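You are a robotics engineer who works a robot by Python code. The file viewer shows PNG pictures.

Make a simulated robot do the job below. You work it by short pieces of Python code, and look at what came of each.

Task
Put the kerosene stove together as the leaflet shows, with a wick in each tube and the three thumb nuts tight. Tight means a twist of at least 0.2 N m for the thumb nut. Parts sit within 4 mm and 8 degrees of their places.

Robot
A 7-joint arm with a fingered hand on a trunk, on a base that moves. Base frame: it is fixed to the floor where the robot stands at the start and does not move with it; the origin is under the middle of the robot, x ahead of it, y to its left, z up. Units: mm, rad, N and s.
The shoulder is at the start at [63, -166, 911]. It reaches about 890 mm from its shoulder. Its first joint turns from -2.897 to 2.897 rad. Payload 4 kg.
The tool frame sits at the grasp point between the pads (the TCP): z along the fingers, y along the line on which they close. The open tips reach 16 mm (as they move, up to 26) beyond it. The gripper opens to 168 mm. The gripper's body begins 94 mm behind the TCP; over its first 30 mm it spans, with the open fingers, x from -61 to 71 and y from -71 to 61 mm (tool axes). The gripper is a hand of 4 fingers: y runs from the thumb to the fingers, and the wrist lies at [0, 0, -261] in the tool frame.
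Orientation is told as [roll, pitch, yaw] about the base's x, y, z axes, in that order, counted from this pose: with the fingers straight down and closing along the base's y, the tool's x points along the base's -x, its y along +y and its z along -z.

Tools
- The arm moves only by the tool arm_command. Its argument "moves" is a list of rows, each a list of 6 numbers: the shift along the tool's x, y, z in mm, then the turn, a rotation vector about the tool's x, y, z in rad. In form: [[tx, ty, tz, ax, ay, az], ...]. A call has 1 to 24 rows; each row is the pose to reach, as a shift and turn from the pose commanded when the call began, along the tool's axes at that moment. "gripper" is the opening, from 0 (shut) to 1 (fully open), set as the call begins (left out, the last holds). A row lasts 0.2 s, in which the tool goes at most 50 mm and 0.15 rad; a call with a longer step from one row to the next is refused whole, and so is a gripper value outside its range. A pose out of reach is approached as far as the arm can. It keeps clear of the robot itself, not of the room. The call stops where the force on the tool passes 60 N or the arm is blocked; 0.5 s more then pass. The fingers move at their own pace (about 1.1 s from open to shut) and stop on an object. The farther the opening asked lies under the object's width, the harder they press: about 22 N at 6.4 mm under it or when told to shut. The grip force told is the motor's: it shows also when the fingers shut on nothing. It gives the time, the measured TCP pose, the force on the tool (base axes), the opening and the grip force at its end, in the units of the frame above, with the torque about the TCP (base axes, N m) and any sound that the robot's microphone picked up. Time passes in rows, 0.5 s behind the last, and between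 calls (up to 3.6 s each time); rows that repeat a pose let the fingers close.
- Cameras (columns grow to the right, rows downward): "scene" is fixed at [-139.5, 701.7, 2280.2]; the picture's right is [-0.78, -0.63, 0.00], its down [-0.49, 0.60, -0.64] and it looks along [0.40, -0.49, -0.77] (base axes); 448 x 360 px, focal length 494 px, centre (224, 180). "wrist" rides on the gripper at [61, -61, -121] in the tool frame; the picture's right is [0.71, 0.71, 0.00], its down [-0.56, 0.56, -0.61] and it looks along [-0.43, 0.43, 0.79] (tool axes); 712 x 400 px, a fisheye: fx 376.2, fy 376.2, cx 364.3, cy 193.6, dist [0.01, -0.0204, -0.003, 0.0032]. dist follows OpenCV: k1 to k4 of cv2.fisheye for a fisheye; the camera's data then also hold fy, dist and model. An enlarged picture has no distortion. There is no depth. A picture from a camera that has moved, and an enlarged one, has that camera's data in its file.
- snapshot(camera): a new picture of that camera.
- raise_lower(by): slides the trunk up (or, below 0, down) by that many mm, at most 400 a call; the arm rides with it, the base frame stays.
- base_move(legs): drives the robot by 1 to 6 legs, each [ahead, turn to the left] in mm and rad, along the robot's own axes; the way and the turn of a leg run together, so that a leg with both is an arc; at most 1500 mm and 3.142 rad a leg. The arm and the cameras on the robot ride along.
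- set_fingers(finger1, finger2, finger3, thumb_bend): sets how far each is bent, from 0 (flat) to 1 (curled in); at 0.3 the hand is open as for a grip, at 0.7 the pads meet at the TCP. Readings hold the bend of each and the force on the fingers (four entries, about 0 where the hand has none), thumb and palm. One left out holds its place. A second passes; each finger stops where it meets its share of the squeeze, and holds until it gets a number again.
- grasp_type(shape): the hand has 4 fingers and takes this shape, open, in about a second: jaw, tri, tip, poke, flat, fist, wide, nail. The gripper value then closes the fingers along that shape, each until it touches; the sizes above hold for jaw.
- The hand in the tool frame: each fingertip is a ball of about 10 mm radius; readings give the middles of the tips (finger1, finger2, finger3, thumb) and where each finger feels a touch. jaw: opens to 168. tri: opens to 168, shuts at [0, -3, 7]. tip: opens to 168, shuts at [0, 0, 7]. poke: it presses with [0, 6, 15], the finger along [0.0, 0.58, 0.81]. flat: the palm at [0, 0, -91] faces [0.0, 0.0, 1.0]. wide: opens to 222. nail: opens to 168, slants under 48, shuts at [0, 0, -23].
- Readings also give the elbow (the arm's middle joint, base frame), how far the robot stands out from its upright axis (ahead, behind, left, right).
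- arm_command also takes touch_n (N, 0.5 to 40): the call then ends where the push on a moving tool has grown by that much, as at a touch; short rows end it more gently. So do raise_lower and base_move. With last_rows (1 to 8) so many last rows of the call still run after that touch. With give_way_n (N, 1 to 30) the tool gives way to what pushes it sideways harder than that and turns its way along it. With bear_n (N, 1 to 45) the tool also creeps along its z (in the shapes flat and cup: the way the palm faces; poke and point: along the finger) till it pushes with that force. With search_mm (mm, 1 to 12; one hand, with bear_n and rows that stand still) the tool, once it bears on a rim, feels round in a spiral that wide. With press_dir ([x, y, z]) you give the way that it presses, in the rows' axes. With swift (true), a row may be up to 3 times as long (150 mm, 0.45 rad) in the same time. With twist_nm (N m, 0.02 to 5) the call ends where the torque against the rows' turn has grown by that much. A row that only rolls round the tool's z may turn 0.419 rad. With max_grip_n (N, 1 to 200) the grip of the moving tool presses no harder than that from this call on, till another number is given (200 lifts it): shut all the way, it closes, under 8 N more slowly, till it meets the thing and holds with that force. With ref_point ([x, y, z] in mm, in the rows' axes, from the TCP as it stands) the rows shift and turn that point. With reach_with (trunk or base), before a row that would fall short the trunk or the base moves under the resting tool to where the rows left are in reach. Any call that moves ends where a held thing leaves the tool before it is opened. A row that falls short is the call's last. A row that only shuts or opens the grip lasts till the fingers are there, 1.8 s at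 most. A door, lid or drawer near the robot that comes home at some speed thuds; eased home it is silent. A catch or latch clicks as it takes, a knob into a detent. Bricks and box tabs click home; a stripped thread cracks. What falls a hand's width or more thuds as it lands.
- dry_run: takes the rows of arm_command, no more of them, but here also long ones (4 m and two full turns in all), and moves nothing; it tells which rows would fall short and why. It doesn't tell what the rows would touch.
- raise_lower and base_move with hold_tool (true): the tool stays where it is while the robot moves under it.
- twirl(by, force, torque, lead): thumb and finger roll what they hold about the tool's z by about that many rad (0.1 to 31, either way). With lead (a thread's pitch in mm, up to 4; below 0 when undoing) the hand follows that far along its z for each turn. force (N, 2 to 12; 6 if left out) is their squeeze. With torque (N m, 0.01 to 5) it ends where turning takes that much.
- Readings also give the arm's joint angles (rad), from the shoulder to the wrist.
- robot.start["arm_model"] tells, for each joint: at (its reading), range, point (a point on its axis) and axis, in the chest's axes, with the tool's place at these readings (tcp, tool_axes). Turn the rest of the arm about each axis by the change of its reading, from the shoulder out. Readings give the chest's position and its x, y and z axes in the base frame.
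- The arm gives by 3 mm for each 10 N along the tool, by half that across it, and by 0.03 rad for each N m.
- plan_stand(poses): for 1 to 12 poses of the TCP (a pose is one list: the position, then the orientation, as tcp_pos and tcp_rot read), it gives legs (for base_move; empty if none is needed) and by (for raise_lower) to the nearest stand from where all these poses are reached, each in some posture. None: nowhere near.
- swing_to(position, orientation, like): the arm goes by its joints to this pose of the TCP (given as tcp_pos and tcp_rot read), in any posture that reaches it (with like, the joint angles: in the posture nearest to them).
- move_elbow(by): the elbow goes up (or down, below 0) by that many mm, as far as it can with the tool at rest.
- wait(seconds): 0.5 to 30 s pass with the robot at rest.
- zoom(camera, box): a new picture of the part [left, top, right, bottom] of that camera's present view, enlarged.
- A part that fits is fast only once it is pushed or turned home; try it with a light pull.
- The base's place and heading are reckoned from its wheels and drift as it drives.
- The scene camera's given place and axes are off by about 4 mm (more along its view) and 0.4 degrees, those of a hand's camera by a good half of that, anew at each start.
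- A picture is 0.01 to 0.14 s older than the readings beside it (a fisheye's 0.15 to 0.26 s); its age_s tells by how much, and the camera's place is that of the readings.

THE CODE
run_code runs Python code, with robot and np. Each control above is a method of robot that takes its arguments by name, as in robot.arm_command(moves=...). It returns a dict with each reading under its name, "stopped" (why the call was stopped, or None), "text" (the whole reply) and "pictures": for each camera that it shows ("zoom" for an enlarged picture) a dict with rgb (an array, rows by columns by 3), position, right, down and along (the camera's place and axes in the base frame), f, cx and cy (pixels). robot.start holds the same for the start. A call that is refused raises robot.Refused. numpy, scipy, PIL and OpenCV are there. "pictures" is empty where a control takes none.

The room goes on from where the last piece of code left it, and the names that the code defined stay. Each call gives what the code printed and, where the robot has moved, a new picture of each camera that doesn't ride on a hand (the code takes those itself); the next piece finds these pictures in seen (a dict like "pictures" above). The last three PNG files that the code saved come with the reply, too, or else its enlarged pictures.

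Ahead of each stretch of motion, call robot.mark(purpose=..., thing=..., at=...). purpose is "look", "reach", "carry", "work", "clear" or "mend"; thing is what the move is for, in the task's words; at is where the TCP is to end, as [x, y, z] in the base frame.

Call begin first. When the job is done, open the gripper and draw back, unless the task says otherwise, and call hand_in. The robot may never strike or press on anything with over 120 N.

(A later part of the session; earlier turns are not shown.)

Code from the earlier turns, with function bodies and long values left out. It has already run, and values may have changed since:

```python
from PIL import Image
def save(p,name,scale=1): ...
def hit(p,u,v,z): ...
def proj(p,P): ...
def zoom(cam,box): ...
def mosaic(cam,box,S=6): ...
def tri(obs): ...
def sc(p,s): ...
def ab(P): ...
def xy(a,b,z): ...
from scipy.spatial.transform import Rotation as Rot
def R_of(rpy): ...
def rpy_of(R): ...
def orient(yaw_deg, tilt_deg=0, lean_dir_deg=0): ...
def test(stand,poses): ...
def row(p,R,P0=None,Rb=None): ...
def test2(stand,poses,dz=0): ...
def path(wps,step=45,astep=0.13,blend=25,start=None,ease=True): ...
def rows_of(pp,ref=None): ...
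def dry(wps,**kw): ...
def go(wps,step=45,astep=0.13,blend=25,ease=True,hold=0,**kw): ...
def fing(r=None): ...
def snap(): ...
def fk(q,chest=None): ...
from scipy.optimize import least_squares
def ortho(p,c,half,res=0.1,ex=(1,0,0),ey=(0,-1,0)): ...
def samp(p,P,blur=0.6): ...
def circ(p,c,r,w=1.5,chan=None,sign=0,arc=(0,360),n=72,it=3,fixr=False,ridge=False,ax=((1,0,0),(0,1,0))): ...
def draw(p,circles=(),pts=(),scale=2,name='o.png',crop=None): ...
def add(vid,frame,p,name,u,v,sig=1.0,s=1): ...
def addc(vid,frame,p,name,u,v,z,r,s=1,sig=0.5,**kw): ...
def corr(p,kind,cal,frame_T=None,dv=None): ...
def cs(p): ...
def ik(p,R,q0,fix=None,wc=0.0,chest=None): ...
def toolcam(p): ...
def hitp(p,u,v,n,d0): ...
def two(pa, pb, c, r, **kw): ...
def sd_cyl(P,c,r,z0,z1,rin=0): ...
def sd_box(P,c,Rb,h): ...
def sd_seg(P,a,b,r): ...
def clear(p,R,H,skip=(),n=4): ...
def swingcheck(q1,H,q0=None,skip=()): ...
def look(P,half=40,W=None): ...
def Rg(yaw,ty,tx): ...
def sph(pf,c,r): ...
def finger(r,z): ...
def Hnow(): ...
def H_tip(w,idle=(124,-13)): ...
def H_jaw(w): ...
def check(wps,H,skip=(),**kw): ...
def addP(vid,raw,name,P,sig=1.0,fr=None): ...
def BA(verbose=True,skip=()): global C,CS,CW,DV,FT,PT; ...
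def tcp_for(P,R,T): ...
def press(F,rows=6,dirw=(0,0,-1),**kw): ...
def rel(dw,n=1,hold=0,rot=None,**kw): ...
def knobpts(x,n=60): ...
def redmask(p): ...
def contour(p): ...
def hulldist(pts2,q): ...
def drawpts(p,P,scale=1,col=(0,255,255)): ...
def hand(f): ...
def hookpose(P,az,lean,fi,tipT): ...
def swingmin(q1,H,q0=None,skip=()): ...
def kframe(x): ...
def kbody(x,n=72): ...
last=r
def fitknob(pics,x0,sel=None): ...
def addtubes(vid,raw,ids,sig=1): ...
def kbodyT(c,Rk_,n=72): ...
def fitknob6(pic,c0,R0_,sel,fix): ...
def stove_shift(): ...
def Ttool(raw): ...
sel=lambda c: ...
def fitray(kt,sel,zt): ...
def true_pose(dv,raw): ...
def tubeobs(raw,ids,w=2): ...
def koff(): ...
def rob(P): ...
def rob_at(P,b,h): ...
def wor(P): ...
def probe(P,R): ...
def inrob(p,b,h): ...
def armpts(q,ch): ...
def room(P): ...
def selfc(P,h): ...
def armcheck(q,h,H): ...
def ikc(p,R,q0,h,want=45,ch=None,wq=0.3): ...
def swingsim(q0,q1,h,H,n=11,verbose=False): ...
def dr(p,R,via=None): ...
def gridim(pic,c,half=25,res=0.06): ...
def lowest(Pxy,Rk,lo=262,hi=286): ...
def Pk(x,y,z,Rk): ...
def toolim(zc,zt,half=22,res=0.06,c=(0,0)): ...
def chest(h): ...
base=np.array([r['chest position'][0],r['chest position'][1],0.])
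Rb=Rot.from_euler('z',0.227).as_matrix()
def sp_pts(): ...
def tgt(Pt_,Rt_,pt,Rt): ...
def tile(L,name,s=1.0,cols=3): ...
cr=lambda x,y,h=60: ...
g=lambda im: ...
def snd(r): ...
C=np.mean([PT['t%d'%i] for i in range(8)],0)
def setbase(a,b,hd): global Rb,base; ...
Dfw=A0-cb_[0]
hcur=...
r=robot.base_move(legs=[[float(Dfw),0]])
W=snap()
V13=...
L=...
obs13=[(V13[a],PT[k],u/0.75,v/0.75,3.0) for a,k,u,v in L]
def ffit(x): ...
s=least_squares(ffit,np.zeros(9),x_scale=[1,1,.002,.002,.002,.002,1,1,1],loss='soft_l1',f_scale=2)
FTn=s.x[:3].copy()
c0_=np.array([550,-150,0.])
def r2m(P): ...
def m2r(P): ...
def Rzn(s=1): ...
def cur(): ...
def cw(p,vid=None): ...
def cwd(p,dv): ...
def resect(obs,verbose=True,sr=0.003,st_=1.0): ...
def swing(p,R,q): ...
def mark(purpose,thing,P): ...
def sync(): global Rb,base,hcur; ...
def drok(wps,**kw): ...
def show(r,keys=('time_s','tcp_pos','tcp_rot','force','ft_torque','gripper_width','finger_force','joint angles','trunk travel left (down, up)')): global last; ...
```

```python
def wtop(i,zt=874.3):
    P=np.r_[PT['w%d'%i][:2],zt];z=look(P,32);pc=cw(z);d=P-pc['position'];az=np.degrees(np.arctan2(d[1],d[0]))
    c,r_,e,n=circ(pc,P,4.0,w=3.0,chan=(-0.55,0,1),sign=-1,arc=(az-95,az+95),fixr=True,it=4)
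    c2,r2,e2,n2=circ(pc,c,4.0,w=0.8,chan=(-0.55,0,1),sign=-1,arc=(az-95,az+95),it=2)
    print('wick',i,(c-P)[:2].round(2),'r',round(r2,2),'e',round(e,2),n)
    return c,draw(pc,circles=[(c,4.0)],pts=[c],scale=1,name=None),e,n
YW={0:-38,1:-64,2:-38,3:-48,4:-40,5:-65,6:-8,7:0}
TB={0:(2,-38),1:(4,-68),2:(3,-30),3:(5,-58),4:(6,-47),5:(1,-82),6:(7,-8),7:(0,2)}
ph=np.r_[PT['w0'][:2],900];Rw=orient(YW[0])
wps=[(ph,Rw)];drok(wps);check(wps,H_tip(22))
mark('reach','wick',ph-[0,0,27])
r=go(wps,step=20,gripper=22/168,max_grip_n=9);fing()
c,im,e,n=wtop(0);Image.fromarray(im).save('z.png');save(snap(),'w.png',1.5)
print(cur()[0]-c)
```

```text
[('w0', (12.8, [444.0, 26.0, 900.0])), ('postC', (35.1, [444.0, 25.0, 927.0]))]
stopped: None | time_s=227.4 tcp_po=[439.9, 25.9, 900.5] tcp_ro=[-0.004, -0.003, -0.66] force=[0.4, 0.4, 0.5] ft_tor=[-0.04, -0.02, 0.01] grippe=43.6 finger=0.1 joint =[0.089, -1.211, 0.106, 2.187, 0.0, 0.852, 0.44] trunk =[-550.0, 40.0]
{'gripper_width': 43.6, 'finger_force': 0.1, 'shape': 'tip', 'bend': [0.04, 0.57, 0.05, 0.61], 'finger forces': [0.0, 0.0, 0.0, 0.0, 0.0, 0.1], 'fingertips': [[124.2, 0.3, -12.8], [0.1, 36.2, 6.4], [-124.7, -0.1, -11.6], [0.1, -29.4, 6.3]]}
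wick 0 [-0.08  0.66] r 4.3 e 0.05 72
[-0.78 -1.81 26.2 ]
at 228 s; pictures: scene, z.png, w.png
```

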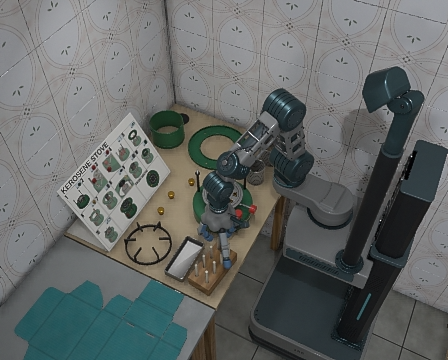

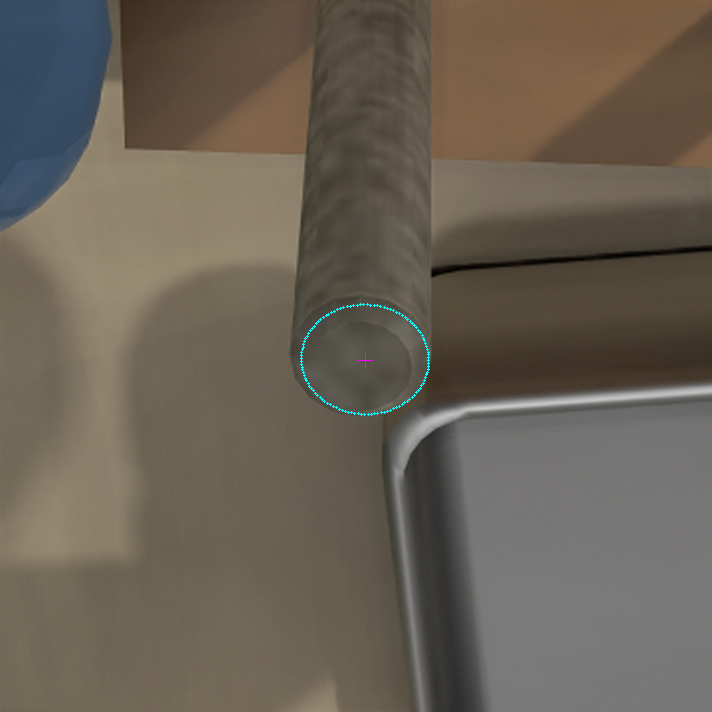

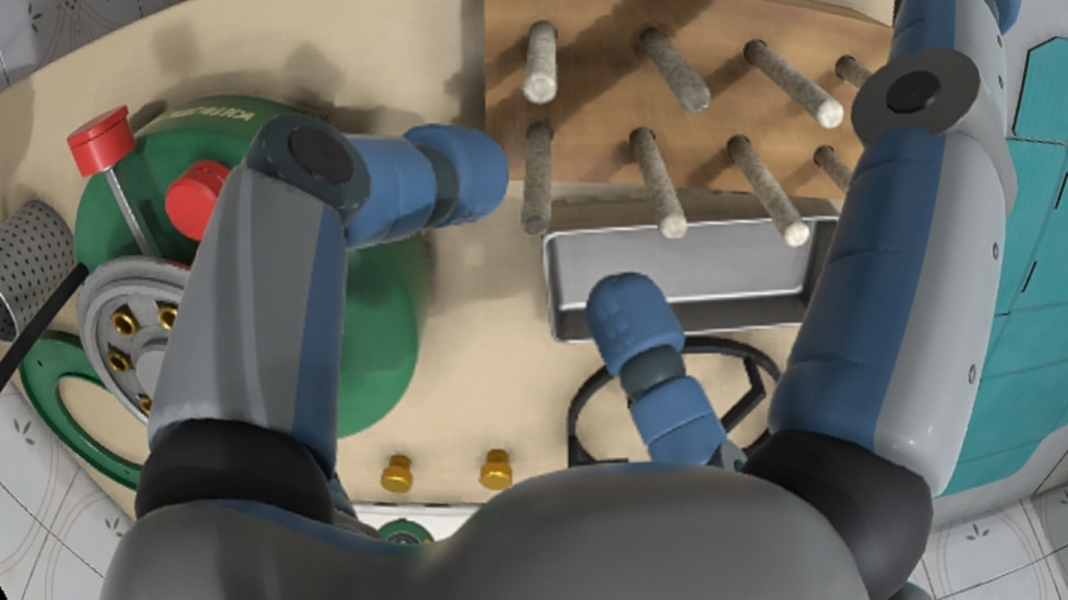

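```python
def wtop(i,zt=874.3):
    P=np.r_[PT['w%d'%i][:2],zt];z=look(P,32);pc=cw(z);d=P-pc['position'];az=np.degrees(np.arctan2(d[1],d[0]))
    c,r_,e,n=circ(pc,P,4.3,w=2.5,arc=(az-95,az+95),fixr=True,it=4)
    c2,r2,e2,n2=circ(pc,c,4.3,w=0.8,arc=(az-95,az+95),it=2)
    print('wick',i,(c-P)[:2].round(2),'r',round(r2,2),'e',round(e,2),n)
    return c,draw(pc,circles=[(c,4.3)],pts=[c],scale=1,name=None),e,n
c,im,e,n=wtop(0)
p,R=cur();pg=np.r_[c[:2],872.5]
r=go([(np.r_[c[:2],889],Rw),(pg,Rw)],step=10,blend=0,ease=False);fing()
print(cur()[0]-c)
z1=look(c,45)
r=rel([0,0,0],gripper=0.0,max_grip_n=9);fing()
z2=look(c,45);tile([z1,z2],'z.png')
```

```text
wick 0 [-0.29 -0.06] r 3.8 e 0.14 71
stopped: None | time_s=228.8 tcp_po=[440.2, 27.5, 871.4] tcp_ro=[0.005, 0.002, -0.66] force=[0.9, 0.4, -0.7] ft_tor=[0.03, 0.03, 0.0] grippe=21.2 finger=0.2 joint =[0.089, -1.211, 0.173, 2.224, -0.002, 0.74, 0.44] trunk =[-550.0, 40.0]
{'gripper_width': 21.2, 'finger_force': 0.2, 'shape': 'tip', 'bend': [0.05, 0.65, 0.06, 0.65], 'finger forces': [0.0, 0.0, 0.1, 0.0, 0.0, 0.1], 'fingertips': [[123.4, -0.3, -11.8], [0.5, 19.7, 6.4], [-123.2, -0.1, -12.4], [-0.2, -19.8, 7.0]]}
[-0.27  0.52 -2.9 ]
stopped: None | time_s=230.3 tcp_po=[440.0, 27.9, 871.5] tcp_ro=[0.005, 0.002, -0.66] force=[-1.8, 0.5, 0.2] ft_tor=[-0.04, -0.01, 0.01] grippe=0.0 finger=4.1 joint =[0.089, -1.211, 0.171, 2.224, -0.002, 0.738, 0.44] trunk =[-550.0, 40.0]
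{'gripper_width': 0.0, 'finger_force': 4.1, 'shape': 'tip', 'bend': [0.11, 0.71, 0.12, 0.7], 'finger forces': [0.1, 0.0, 0.0, 0.0, 0.0, 0.0], 'fingertips': [[116.7, -0.5, -6.7], [0.4, 7.7, 7.4], [-116.0, -0.3, -6.2], [0.0, -5.4, 7.2]]}
at 230 s; pictures: scene, z.png
```

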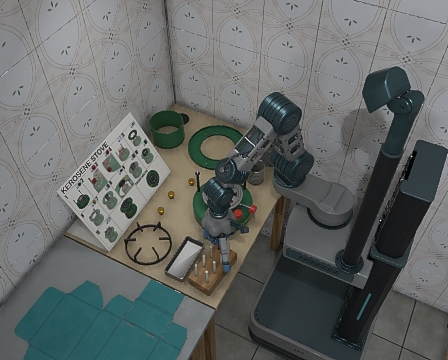

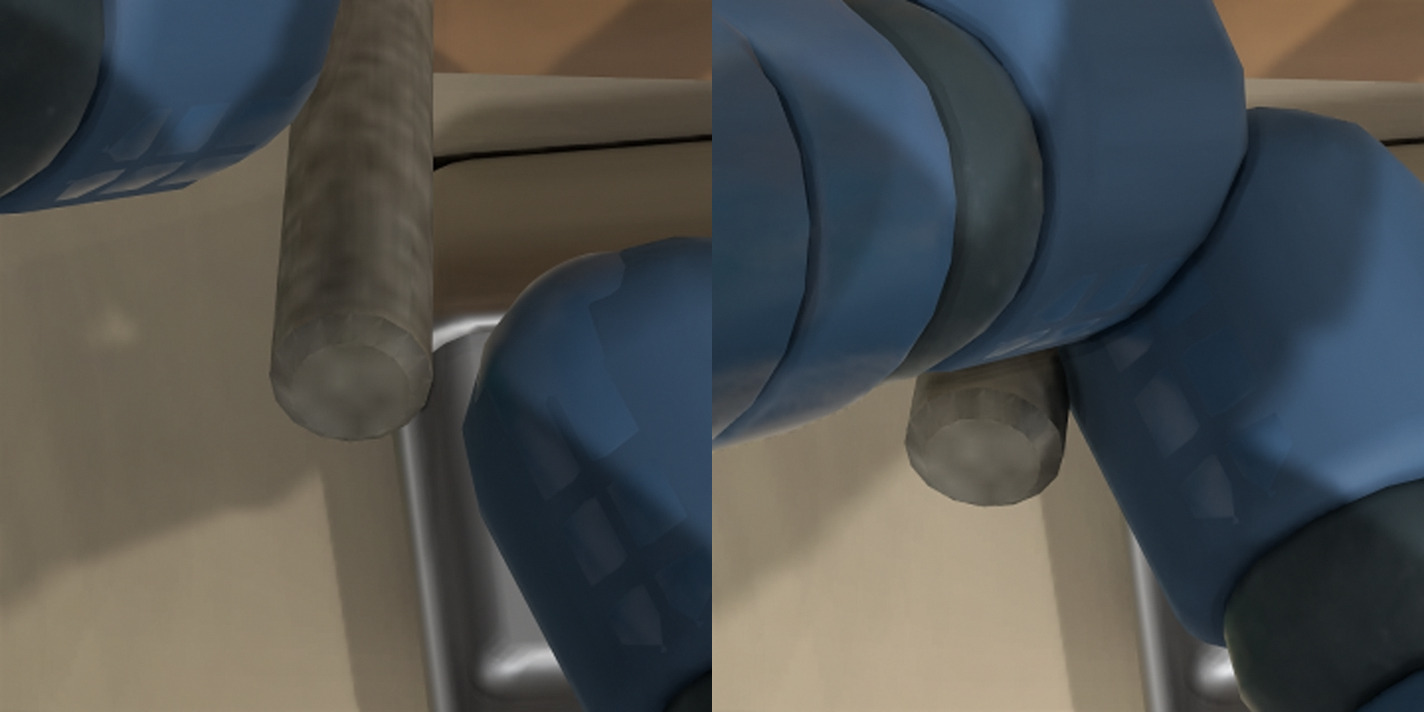

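```python
p,R=cur()
def tl(P): 
    p,R=cur();return (np.asarray(P)-p)@R
for nm,pic,u in (('before',z1,(352,391)),('after',z2,(986-712,461))):
    for zt in (873,875,877): print(nm,zt,tl(hit(cw(pic),*u,zt)).round(2))
W=snap();save(W,'w.png',1.8)
z3=zoom('wrist',[300,60,420,200])
P=np.array([p+R@np.array(f) for f in last['fingertips']]+[p+R@np.array([0,0,zz]) for zz in range(-10,80,5)])
Image.fromarray(drawpts(cw(z3),P,1.3)).save('z.png')
r=robot.wait(seconds=0.5);show(r);fing()
```

```text
before 873 [-3.5   1.56 -1.5 ]
before 875 [-2.36  0.55 -3.5 ]
before 877 [-1.23 -0.46 -5.5 ]
after 873 [-10.2    1.85  -1.51]
after 875 [-8.94  0.84 -3.51]
after 877 [-7.68 -0.17 -5.52]
stopped: None | time_s=230.8 tcp_po=[440.0, 27.8, 871.5] tcp_ro=[0.005, 0.002, -0.66] force=[-1.2, -0.8, 0.2] ft_tor=[-0.02, -0.01, 0.01] grippe=0.0 finger=4.0 joint =[0.089, -1.211, 0.171, 2.224, -0.002, 0.738, 0.44] trunk =[-550.0, 40.0]
{'gripper_width': 0.0, 'finger_force': 4.0, 'shape': 'tip', 'bend': [0.15, 0.71, 0.15, 0.7], 'finger forces': [0.1, 0.0, 0.0, 0.0, 0.1, 0.0], 'fingertips': [[111.6, -0.4, -3.4], [0.4, 7.7, 7.4], [-112.1, -0.5, -3.9], [0.0, -5.4, 7.2]]}
at 231 s; pictures: scene, w.png, z.png
```

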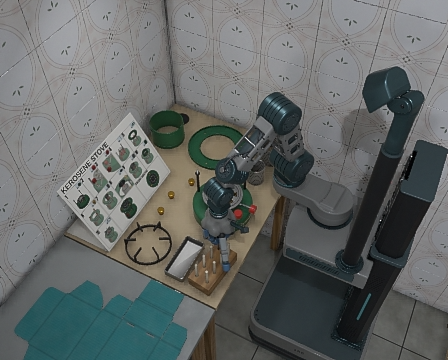

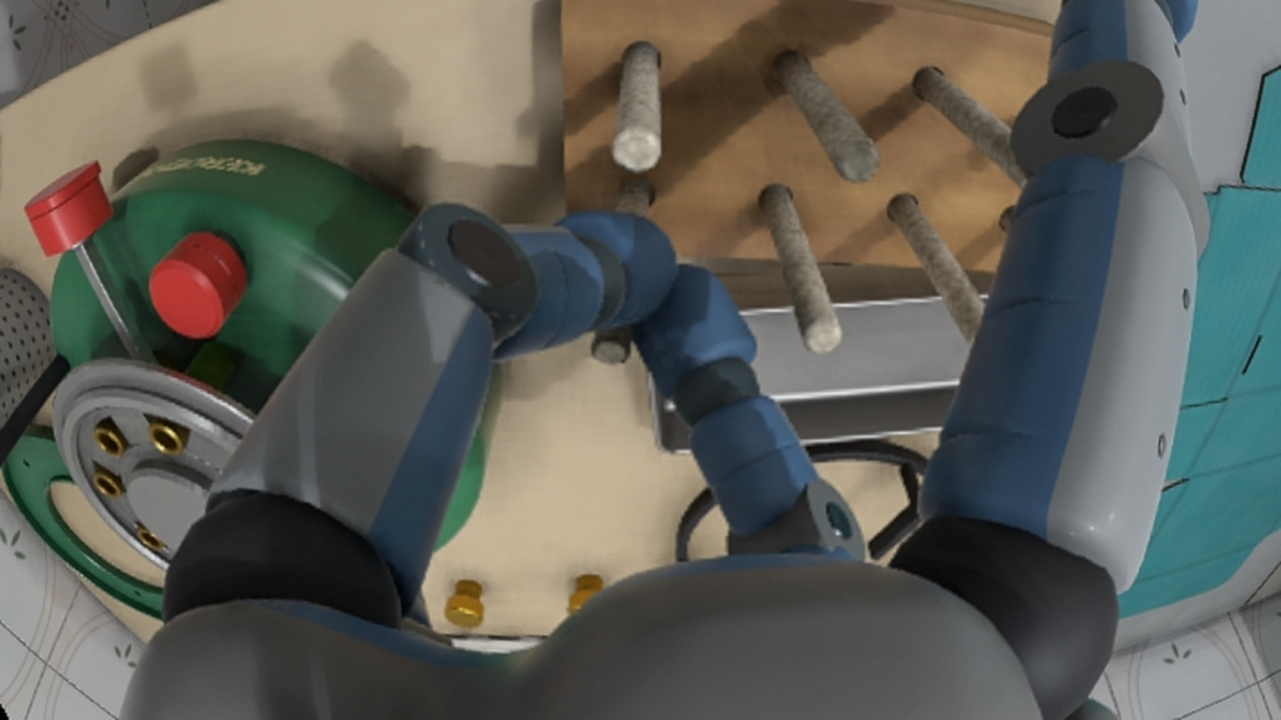

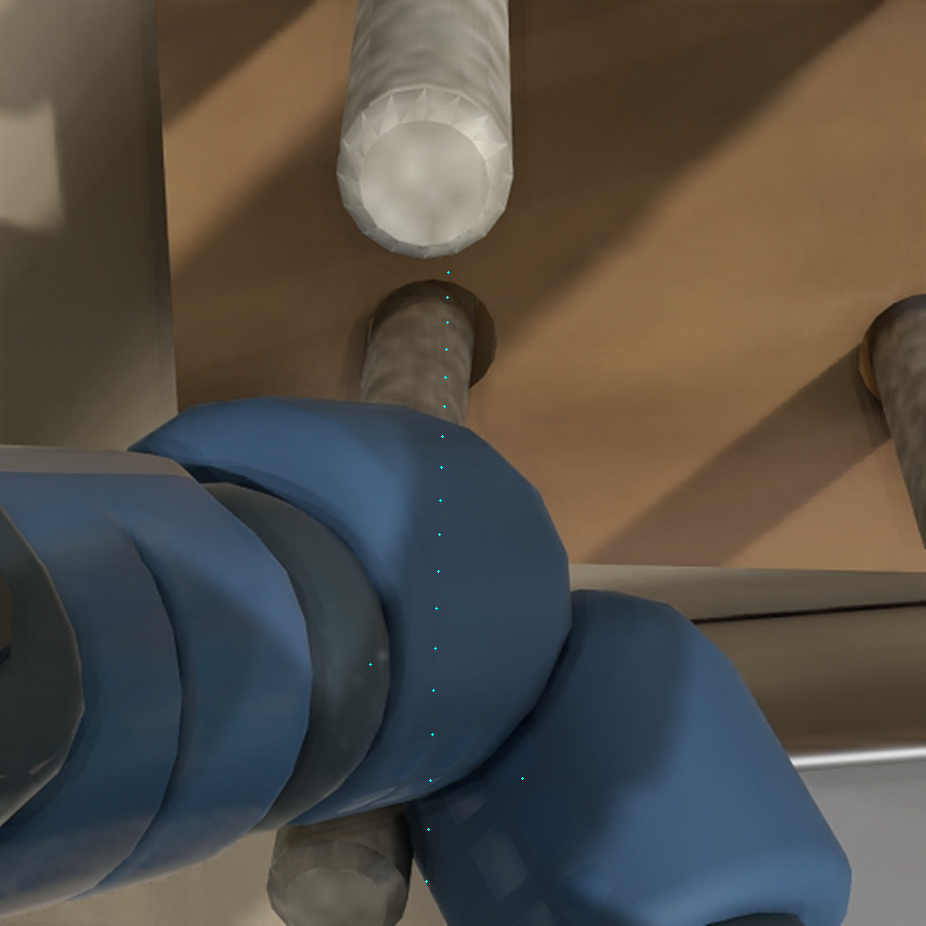

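```python
mark('mend','wick',cur()[0])
r=rel([0,0,0],gripper=20/168);fing()
z4=zoom('wrist',[310,90,410,210])
p,R=cur()
P=np.array([p+R@np.array(f) for f in last['fingertips']]+[p+R@np.array([0,0,zz]) for zz in range(-10,80,5)])
Image.fromarray(drawpts(cw(z4),P,1.3)).save('z.png')
```

```text
stopped: None | time_s=231.9 tcp_po=[440.4, 27.6, 871.3] tcp_ro=[0.005, 0.002, -0.66] force=[0.3, 0.3, -0.9] ft_tor=[0.01, 0.03, 0.02] grippe=20.4 finger=0.1 joint =[0.089, -1.211, 0.173, 2.225, -0.002, 0.738, 0.44] trunk =[-550.0, 40.0]
{'gripper_width': 20.4, 'finger_force': 0.1, 'shape': 'tip', 'bend': [0.04, 0.65, 0.05, 0.65], 'finger forces': [0.0, 0.0, 0.0, 0.1, 0.1, 0.1], 'fingertips': [[123.9, -0.1, -12.9], [0.3, 19.6, 5.8], [-123.8, 0.0, -12.0], [0.4, -18.9, 6.7]]}
at 232 s; pictures: scene, z.png
```

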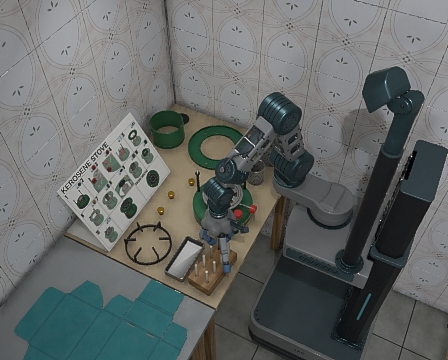

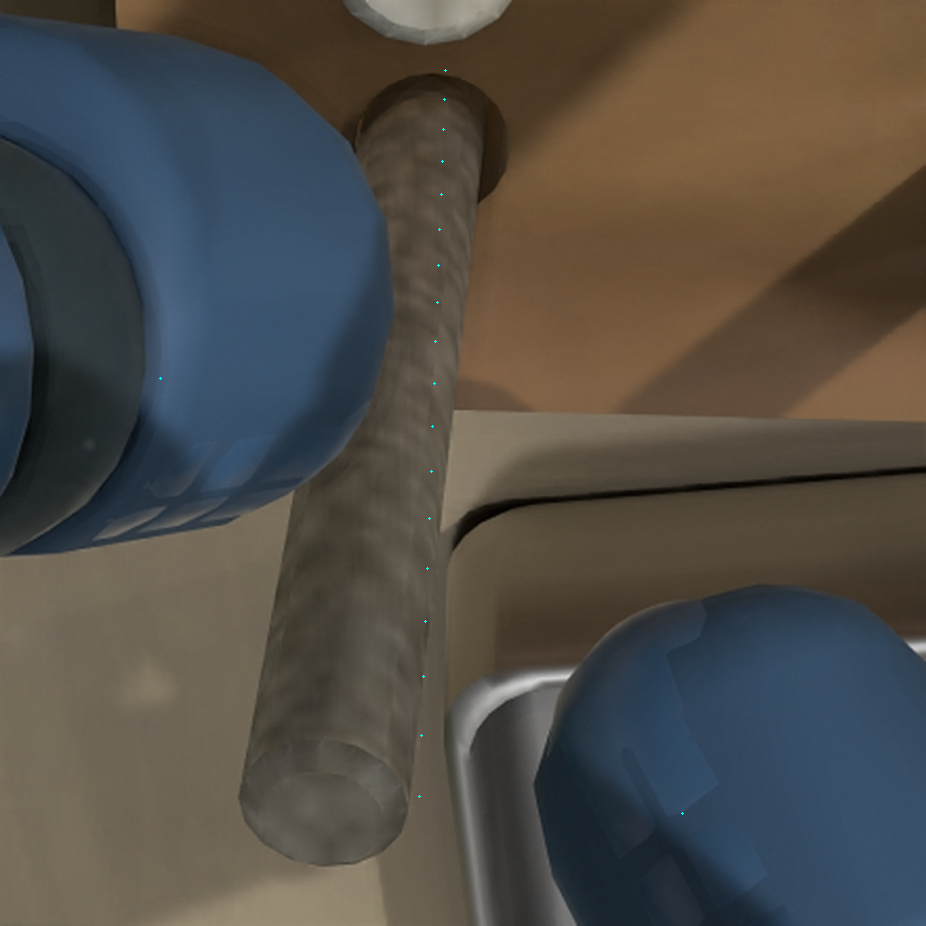

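```python
pc=cw(z4);T_=tl(hit(pc,325/1.3,816/1.3,875));Hh_=tl(hit(pc,421/1.3,148/1.3,804));Ho=tl(hit(pc,432/1.3,146/1.3,804))
G=T_+(Hh_-T_)*(6.5-T_[2])/(Hh_[2]-T_[2]);print('top',T_,'wick at hole',Hh_,'hole',Ho,'at pinch',G)
p,R=cur();d=R@np.array([G[0]-0.5,G[1]-0.6,0])
r=rel(d,n=1,hold=0);print(tl(p)*-1)
z5=zoom('wrist',[310,90,410,210])
p,R=cur()
P=np.array([p+R@np.array(f) for f in last['fingertips']]+[p+R@np.array([0,0,zz]) for zz in range(-10,80,5)])
Image.fromarray(drawpts(cw(z5),P,1.3)).save('z.png')
```

```text
top [-8.    0.74 -3.71] wick at hole [-2.9   0.53 67.3 ] hole [-2.24  0.98 67.3 ] at pinch [-7.27  0.71  6.5 ]
stopped: None | time_s=232.5 tcp_po=[445.9, 23.7, 870.9] tcp_ro=[0.005, 0.004, -0.66] force=[0.5, -0.7, -0.4] ft_tor=[0.0, 0.03, 0.02] grippe=20.6 finger=0.0 joint =[0.105, -1.204, 0.169, 2.229, -0.003, 0.737, 0.419] trunk =[-550.0, 40.0]
[-6.74  0.29  0.37]
at 232 s; pictures: scene, z.png
```

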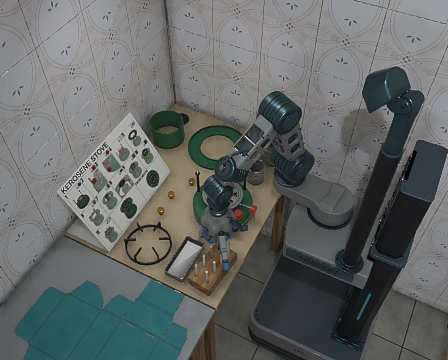

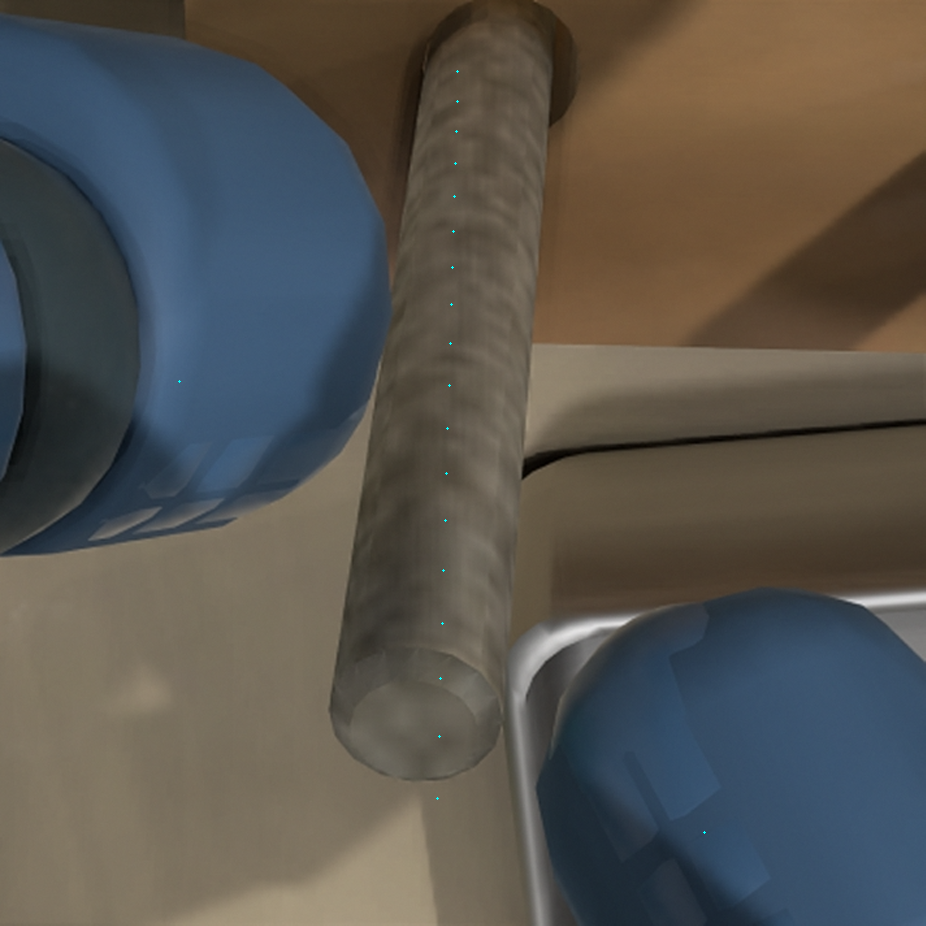

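```python
def th(pic,u,v,zt): return hit(toolcam(pic),u,v,zt)
print('first try',th(z1,352,391,-3.5));print('leaning',th(z4,325/1.3,816/1.3,-3.7))
T_=th(z5,414/1.3,728/1.3,-4.1);Hh_=th(z5,489/1.3,62/1.3,66.9);print('now',T_,Hh_,T_+(Hh_-T_)*(6.5-T_[2])/(Hh_[2]-T_[2]))
tc=toolcam(z5);print(tc['position'])
for pic in (z1,z4,z5):
    q=cw(pic);Bt=np.stack([tc['right'],tc['down'],tc['along']],1)
    print(np.round(pic['along'],3),pic['cx'],pic['cy'],pic['f'])
```

```text
first try [-2.54 -0.43 -3.5 ]
leaning [-8.54 -0.39 -3.7 ]
now [-0.98 -1.27 -4.1 ] [ 4.56 -1.88 66.9 ] [-0.15 -1.36  6.5 ]
[  62.19  -58.08 -117.74]
[ 0.61  0.08 -0.79] 438.3 441.9 2656.1
[ 0.61  0.08 -0.79] 382.1 616.8 2171.2
[ 0.61  0.08 -0.79] 382.1 616.8 2171.2
at 232 s; pictures: none, as the robot has not moved
```

```python
rs=robot.snapshot(camera='wrist');print([k for k in rs if k not in('text','pictures')]);print(rs['text'][:600])
pic=rs['pictures']['wrist'];print({k:v for k,v in pic.items() if k!='rgb'})
pr,Rr=np.array(last['tcp_pos']),R_of(last['tcp_rot'])
print((np.array(pic['position'])-pr)@Rr,[np.round(np.array(pic[k])@Rr,4).tolist() for k in('right','down','along')])
print(CW)
import json;print(json.load(open('now.json')).keys())
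```

```text
['stopped', 'taken']
taken
{'position': array([360.2,  12.4, 992.2]), 'right': array([-0.12,  0.99,  0.01]), 'down': array([0.78, 0.09, 0.61]), 'along': array([ 0.61,  0.08, -0.79]), 'f': 376.2, 'cx': 364.3, 'cy': 193.6, 'fy': 376.2, 'dist': array([ 0.01, -0.02, -0.  ,  0.  ]), 'model': 'fisheye', 'age_s': 0.184}
[  61.26  -60.86 -121.36] [[0.7064, 0.7078, -0.001], [-0.5589, 0.5569, -0.6145], [-0.4343, 0.4347, 0.7891]]
[-0.01 -0.   -0.    2.91 -1.04  3.32]
dict_keys(['scene'])
at 232 s; pictures: none, as the robot has not moved
```

```python
r=rel([0,0,0],gripper=0.0,max_grip_n=3);fing()
z6=zoom('wrist',[310,90,410,210]);save(z6,'z.png',1.3)
```

```text
stopped: None | time_s=233.6 tcp_po=[445.9, 23.6, 870.8] tcp_ro=[0.005, 0.002, -0.66] force=[-0.5, 0.4, 1.2] ft_tor=[-0.01, 0.02, -0.03] grippe=4.3 finger=3.0 joint =[0.105, -1.204, 0.169, 2.229, -0.002, 0.737, 0.419] trunk =[-550.0, 40.0]
{'gripper_width': 4.3, 'finger_force': 3.0, 'shape': 'tip', 'bend': [0.08, 0.69, 0.08, 0.69], 'finger forces': [0.1, 3.3, 0.1, 0.0, 3.2, 0.1], 'fingertips': [[120.2, 0.4, -8.4], [0.0, 11.5, 6.9], [-119.8, 0.2, -8.5], [0.2, -11.0, 7.0]], 'touch': [None, [-2.6, 4.7, 7.5], None, [-2.1, -3.2, 7.6]]}
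at 234 s; pictures: scene, z.png
```

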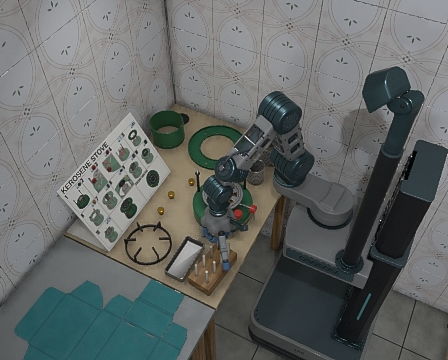

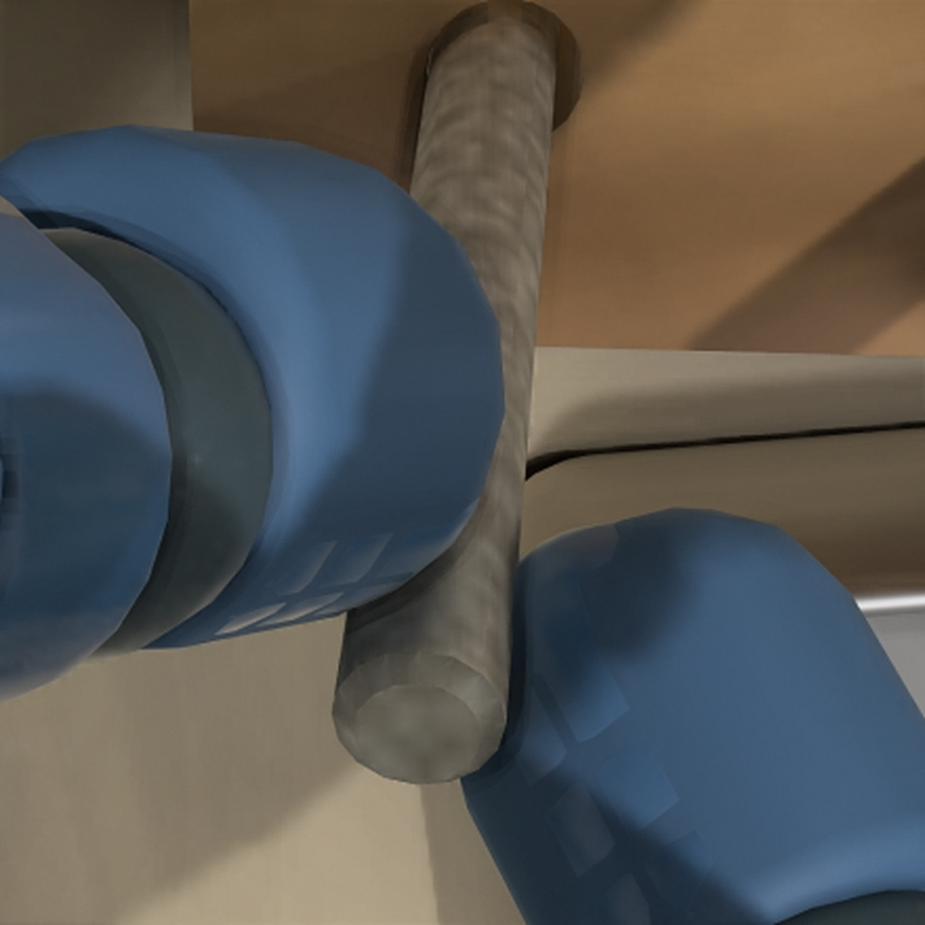

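```python
W=snap()
zz={k:look(PT[k],30,W) for k in ('w1','w2','w3','w4')}
tile([drawpts(cw(zz[k]),np.array([PT[k]+[0,0,d] for d in (0,-2,-4,-6)]),1,(255,0,0)) for k in zz],'a.png',0.9,2)
```

```text
at 234 s; pictures: a.png
```

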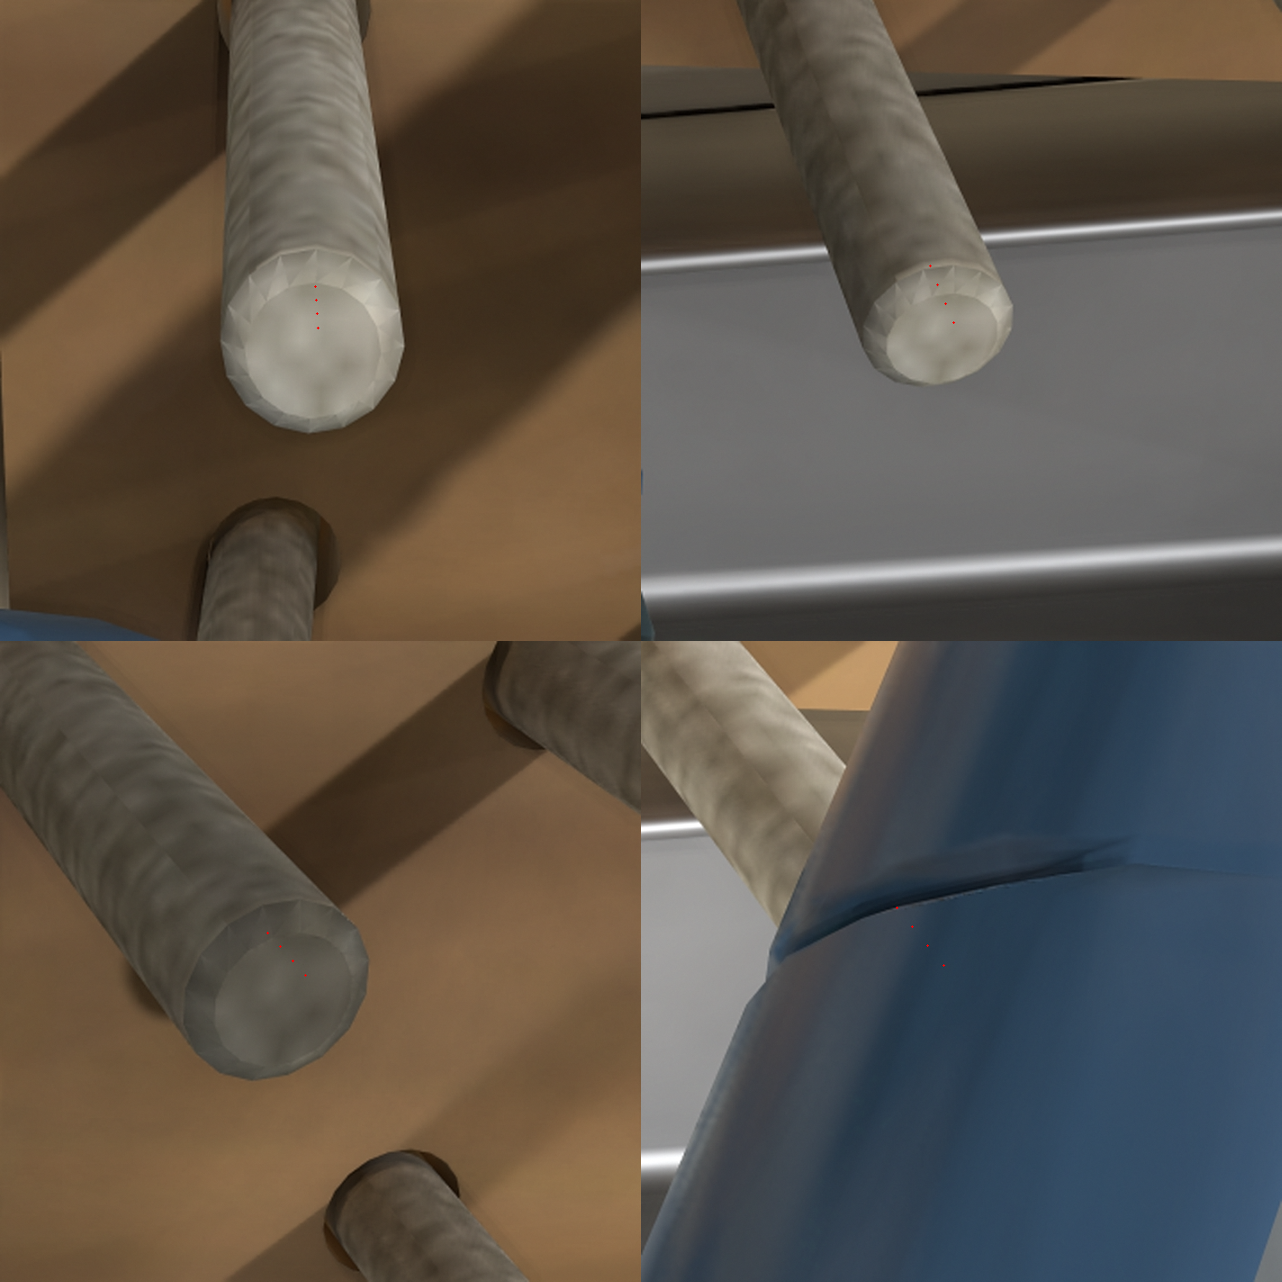

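```python
p,R=cur()
mark('carry','wick',np.r_[PT['t2'][:2],890])
dx=R@np.array([5.0,-0.5,0])
ds=[dx*0.6,dx+[0,0,3],dx+[0,0,12],dx+[0,0,24],dx+[0,0,38],dx+[0,0,52]]
r=robot.arm_command(moves=[[float(x) for x in np.r_[R.T@d,0,0,0]] for d in ds]);show(r);fing()
z7=zoom('wrist',[290,50,430,210])
tc=toolcam(z7)
Image.fromarray(drawpts(tc,np.array([[0,0,zz] for zz in range(-10,120,5)]),1.4)).save('z.png')
zs=zoom('scene',[185,225,245,285]);save(zs,'s.png',2)
```

```text
stopped: None | time_s=235.4 tcp_po=[443.8, 26.0, 923.3] tcp_ro=[0.005, 0.002, -0.66] force=[0.7, -0.8, 0.1] ft_tor=[-0.04, -0.01, 0.0] grippe=3.8 finger=3.2 joint =[0.087, -1.197, 0.047, 2.164, -0.003, 0.923, 0.428] trunk =[-550.0, 40.0]
{'gripper_width': 3.8, 'finger_force': 3.2, 'shape': 'tip', 'bend': [0.14, 0.69, 0.14, 0.71], 'finger forces': [0.0, 3.8, 0.0, 0.1, 3.8, 0.0], 'fingertips': [[114.0, 0.4, -4.0], [0.0, 11.5, 6.9], [-112.6, 0.1, -4.0], [0.2, -11.0, 7.0]], 'touch': [None, [-2.6, 5.4, 7.2], None, [-2.3, -3.5, 6.0]]}
at 235 s; pictures: scene, z.png, s.png
```

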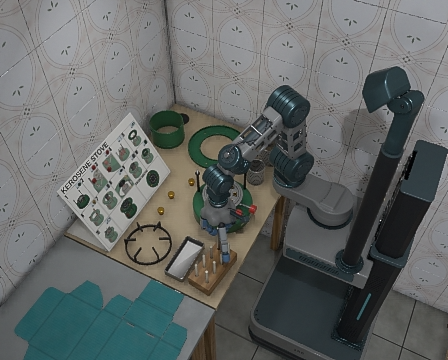

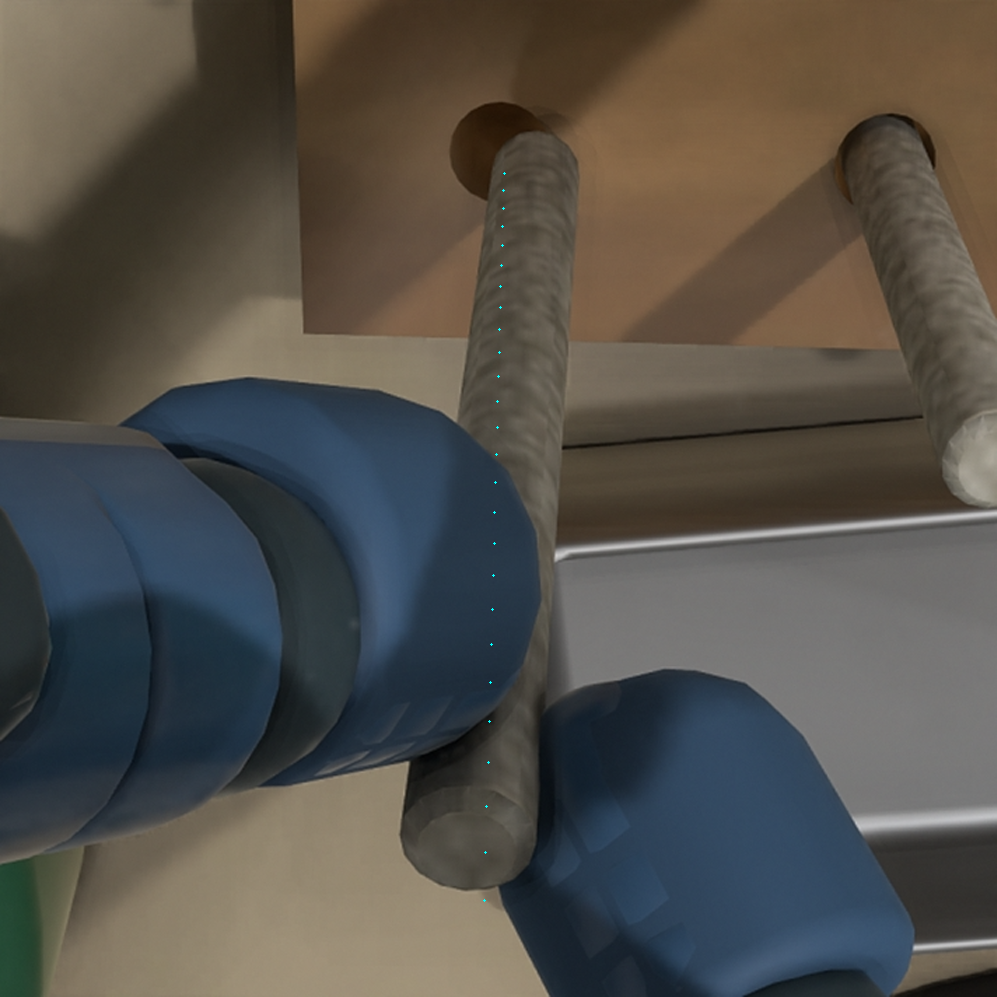

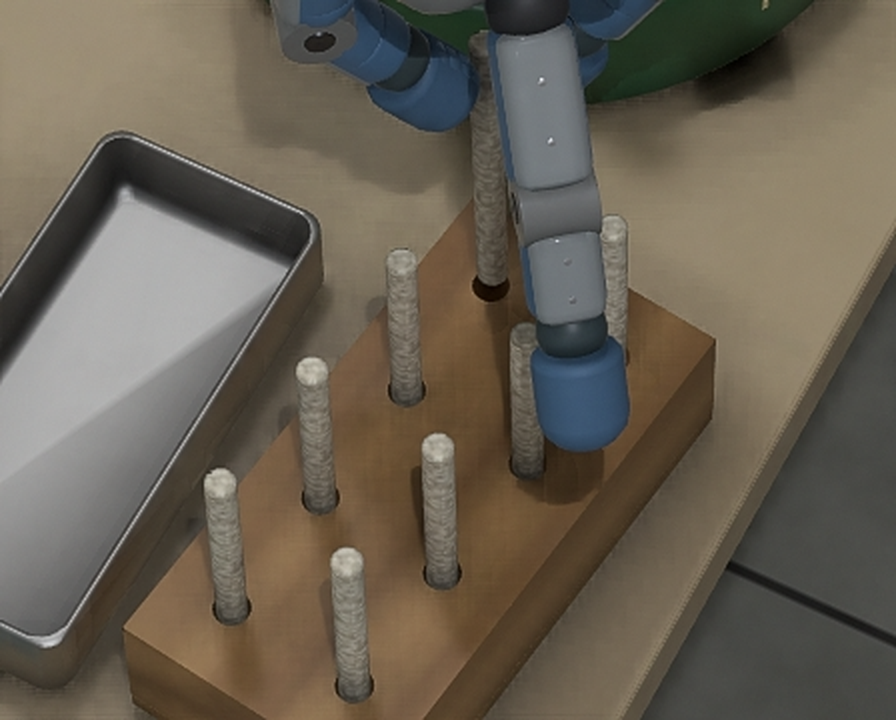

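```python
p,R=cur()
# local correction of the wrist view from the block's holes and wick tops
for nm,a,b in (('bottom',(536,168),(491,276)),('top',(467,850),(487,41))):
    X,e=tri([(cw(z7),a[0]/1.4,a[1]/1.4),(cs(zs),b[0]/2,b[1]/2)]);print(nm,X.round(1),e,tl(X).round(1))
print('hole',hit(cw(z7),499/1.4,152/1.4,804),hit(cs(zs),491/2,288/2,804))
print('w2 top',tri([(cw(z7),987/1.4,462/1.4),(cs(zs),402/2,262/2)]),PT['w2'])
tc=toolcam(z7)
for zt in (95,100,105,110):
    a=hit(tc,494/1.4,168/1.4,zt);b=hit(tc,579/1.4,168/1.4,zt);print(zt,((a+b)/2).round(1),np.linalg.norm(a-b).round(2))
for zt in (-4,-2,0):
    a=hit(tc,401/1.4,836/1.4,zt);b=hit(tc,537/1.4,836/1.4,zt);print(zt,((a+b)/2).round(1),np.linalg.norm(a-b).round(2))
```

```text
bottom [441.8  28.6 815.7] [0.9, 0.9] [  6.   -0.4 107.6]
top [445.5  23.9 928.2] [0.5, 0.5] [ 0.4 -1.3 -4.9]
hole [445.69  25.11 804.  ] [442.92  26.37 804.  ]
w2 top (array([441.63,  66.44, 871.74]), [1.0, 1.0]) [440.03  67.42 874.21]
95 [ 7.9 -3.1 95. ] 8.26
100 [  6.7  -1.8 100. ] 8.45
105 [  5.4  -0.5 105. ] 8.65
110 [  4.1   0.8 110. ] 8.84
-4 [-0.4 -1.1 -4. ] 8.71
-2 [-1.5 -0.1 -2. ] 8.87
0 [-2.6  0.9  0. ] 9.02
at 235 s; pictures: none, as the robot has not moved
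```

```python
RW=4.4;LW=110
def inhand(zt,x0=(0,0),dbg=None):
    # zt: tool z of the wick's top flat. returns bottom end (chamfer base) and a point at the pinch, in the tool frame
    z=zoom('wrist',[330,52,400,112]);tc=toolcam(z);zb=zt+LW-1.4;best=None
    for dx in (0,-3,3,-6,6):
        c,r_,e,n=circ(tc,[x0[0]+dx,x0[1],zb],RW,w=2.5,arc=(-45-95,-45+95),fixr=True,it=4)
        a=np.radians(np.linspace(-140,50,40));dd=np.stack([np.cos(a),np.sin(a),0*a],1)
        g=np.linalg.norm(samp(tc,c+dd*(RW+0.4))[0]-samp(tc,c+dd*(RW-0.4))[0],axis=1);scv=np.percentile(g,30)/(e+0.05)
        if best is None or scv>best[0]:best=(scv,c,e,n)
    _,c,e,n=best;print('bottom in hand',c.round(2),round(e,2),n)
    return c,draw(tc,circles=[(c,RW)],pts=[c],scale=1,name=None)
def pinchpt():
    t=last['touch'];return (np.array(t[1])+np.array(t[3]))/2
Bh,im=inhand(-1.2,(4,0));Gh=np.array([-2.4,0.8,7.0]);Image.fromarray(im).save('z.png')
def plumb(yaw,Bh,Gh):
    a=(Bh-Gh)/np.linalg.norm(Bh-Gh);v=np.cross(a,[0,0,1.]);return orient(yaw)@Rot.from_rotvec(v/max(np.linalg.norm(v),1e-9)*np.arcsin(np.linalg.norm(v))).as_matrix()
Hw=np.vstack([H_tip(8,(98,5)),[[0,0,zz,8] for zz in range(10,106,8)]])
Rt_=plumb(-38,Bh,Gh);print(Rt_@(Bh-Gh))
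ph=PT['t2']+[0,0,11]-Rt_@Bh
p,R=cur()
wps=[(np.r_[p[:2],975],R),(np.array([432,-60,1000]),Rt_),(np.array([470,-145,998]),Rt_),(ph,Rt_)]
drok(wps,blend=30);check(wps,Hw,blend=30,skip=('w0',));print(ph)
```

```text
bottom in hand [  4.24   0.43 107.4 ] 0.04 72
[   0.      0.   -100.62]
[('burner', (9.4, [521.0, -161.0, 981.0])), ('block', (17.6, [447.0, 25.0, 930.0])), ('postC', (25.3, [447.0, 25.0, 941.0])), ('w1', (32.2, [445.0, 15.0, 973.0]))]
[ 520.64 -160.98  980.7 ]
at 235 s; pictures: scene, z.png
```

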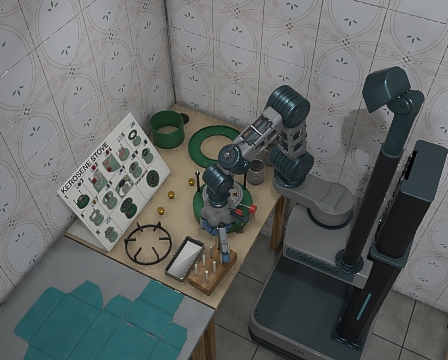

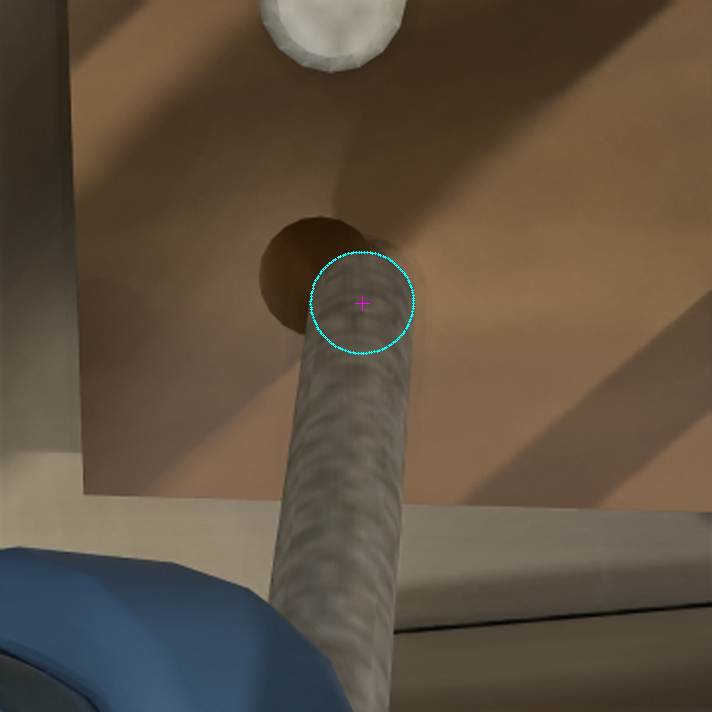

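```python
r=go(wps,blend=30,step=40);fing()
def tubefix(ti,skip=()):
    # offset of the stove as seen now (seen minus map), from the open tubes
    W=snap();z=look(C*0.5+PT['t%d'%ti]*0.5,75,W);pc=cw(z);L=[];obs=[]
    for i in range(8):
        if i in skip: continue
        c,rr,e,n=circ(pc,PT['t%d'%i],6.35,w=2.5,chan=(1,1,-1.5),ridge=True,it=4)
        ok=abs(rr-6.35)<0.3 and e<0.13 and n>55
        if ok:L.append((i,(c-PT['t%d'%i])[:2].round(2).tolist()));obs.append((z,PT['t%d'%i],*proj(pc,c),1.0))
    print(L);return z,obs
z,obs=tubefix(2)
Bh2,im=inhand(-1.2,Bh[:2])
dv=resect(obs,sr=0.002,st_=1.5)
pcd=cwd(z,dv);tc=toolcam(z)
def cam2map(pcd,tc,Pt):
    Bm=np.stack([pcd['right'],pcd['down'],pcd['along']],1);Bt=np.stack([tc['right'],tc['down'],tc['along']],1)
    return pcd['position']+Bm@Bt.T@(np.asarray(Pt)-tc['position'])
Bw=cam2map(pcd,tc,Bh2);Gw=cam2map(pcd,tc,Gh);print('bottom - tube',Bw-PT['t2'],'pinch - tube',Gw-PT['t2'])
tile([draw(pcd,circles=[(PT['t%d'%i],6.35) for i in range(8)],scale=1,name=None),im],'z.png')
```

```text
stopped: None | time_s=237.4 tcp_po=[517.8, -158.3, 982.6] tcp_ro=[-0.001, -0.061, -0.662] force=[-0.2, -0.3, 0.6] ft_tor=[0.02, 0.04, -0.01] grippe=3.7 finger=2.5 joint =[0.449, -1.196, -0.342, 2.33, 0.15, 1.155, -0.075] trunk =[-550.0, 40.0]
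{'gripper_width': 3.7, 'finger_force': 2.5, 'shape': 'tip', 'bend': [0.14, 0.69, 0.14, 0.71], 'finger forces': [0.1, 3.6, 0.0, 0.0, 3.6, 0.1], 'fingertips': [[114.0, 0.4, -4.0], [0.0, 11.5, 6.9], [-112.6, 0.1, -4.0], [-0.3, -10.2, 6.7]], 'touch': [None, [-1.8, 4.9, 6.5], None, [-2.2, -2.7, 7.0]]}
[(5, [4.34, -1.17])]
bottom in hand [  4.04   0.38 107.4 ] 0.07 72
resect [0.4 1.2 0.6] [-3.28  1.34 -1.01] res 0.2
bottom - tube [-4.89  1.56 12.6 ] pinch - tube [ -4.37   1.89 113.21]
at 237 s; pictures: scene, z.png
```

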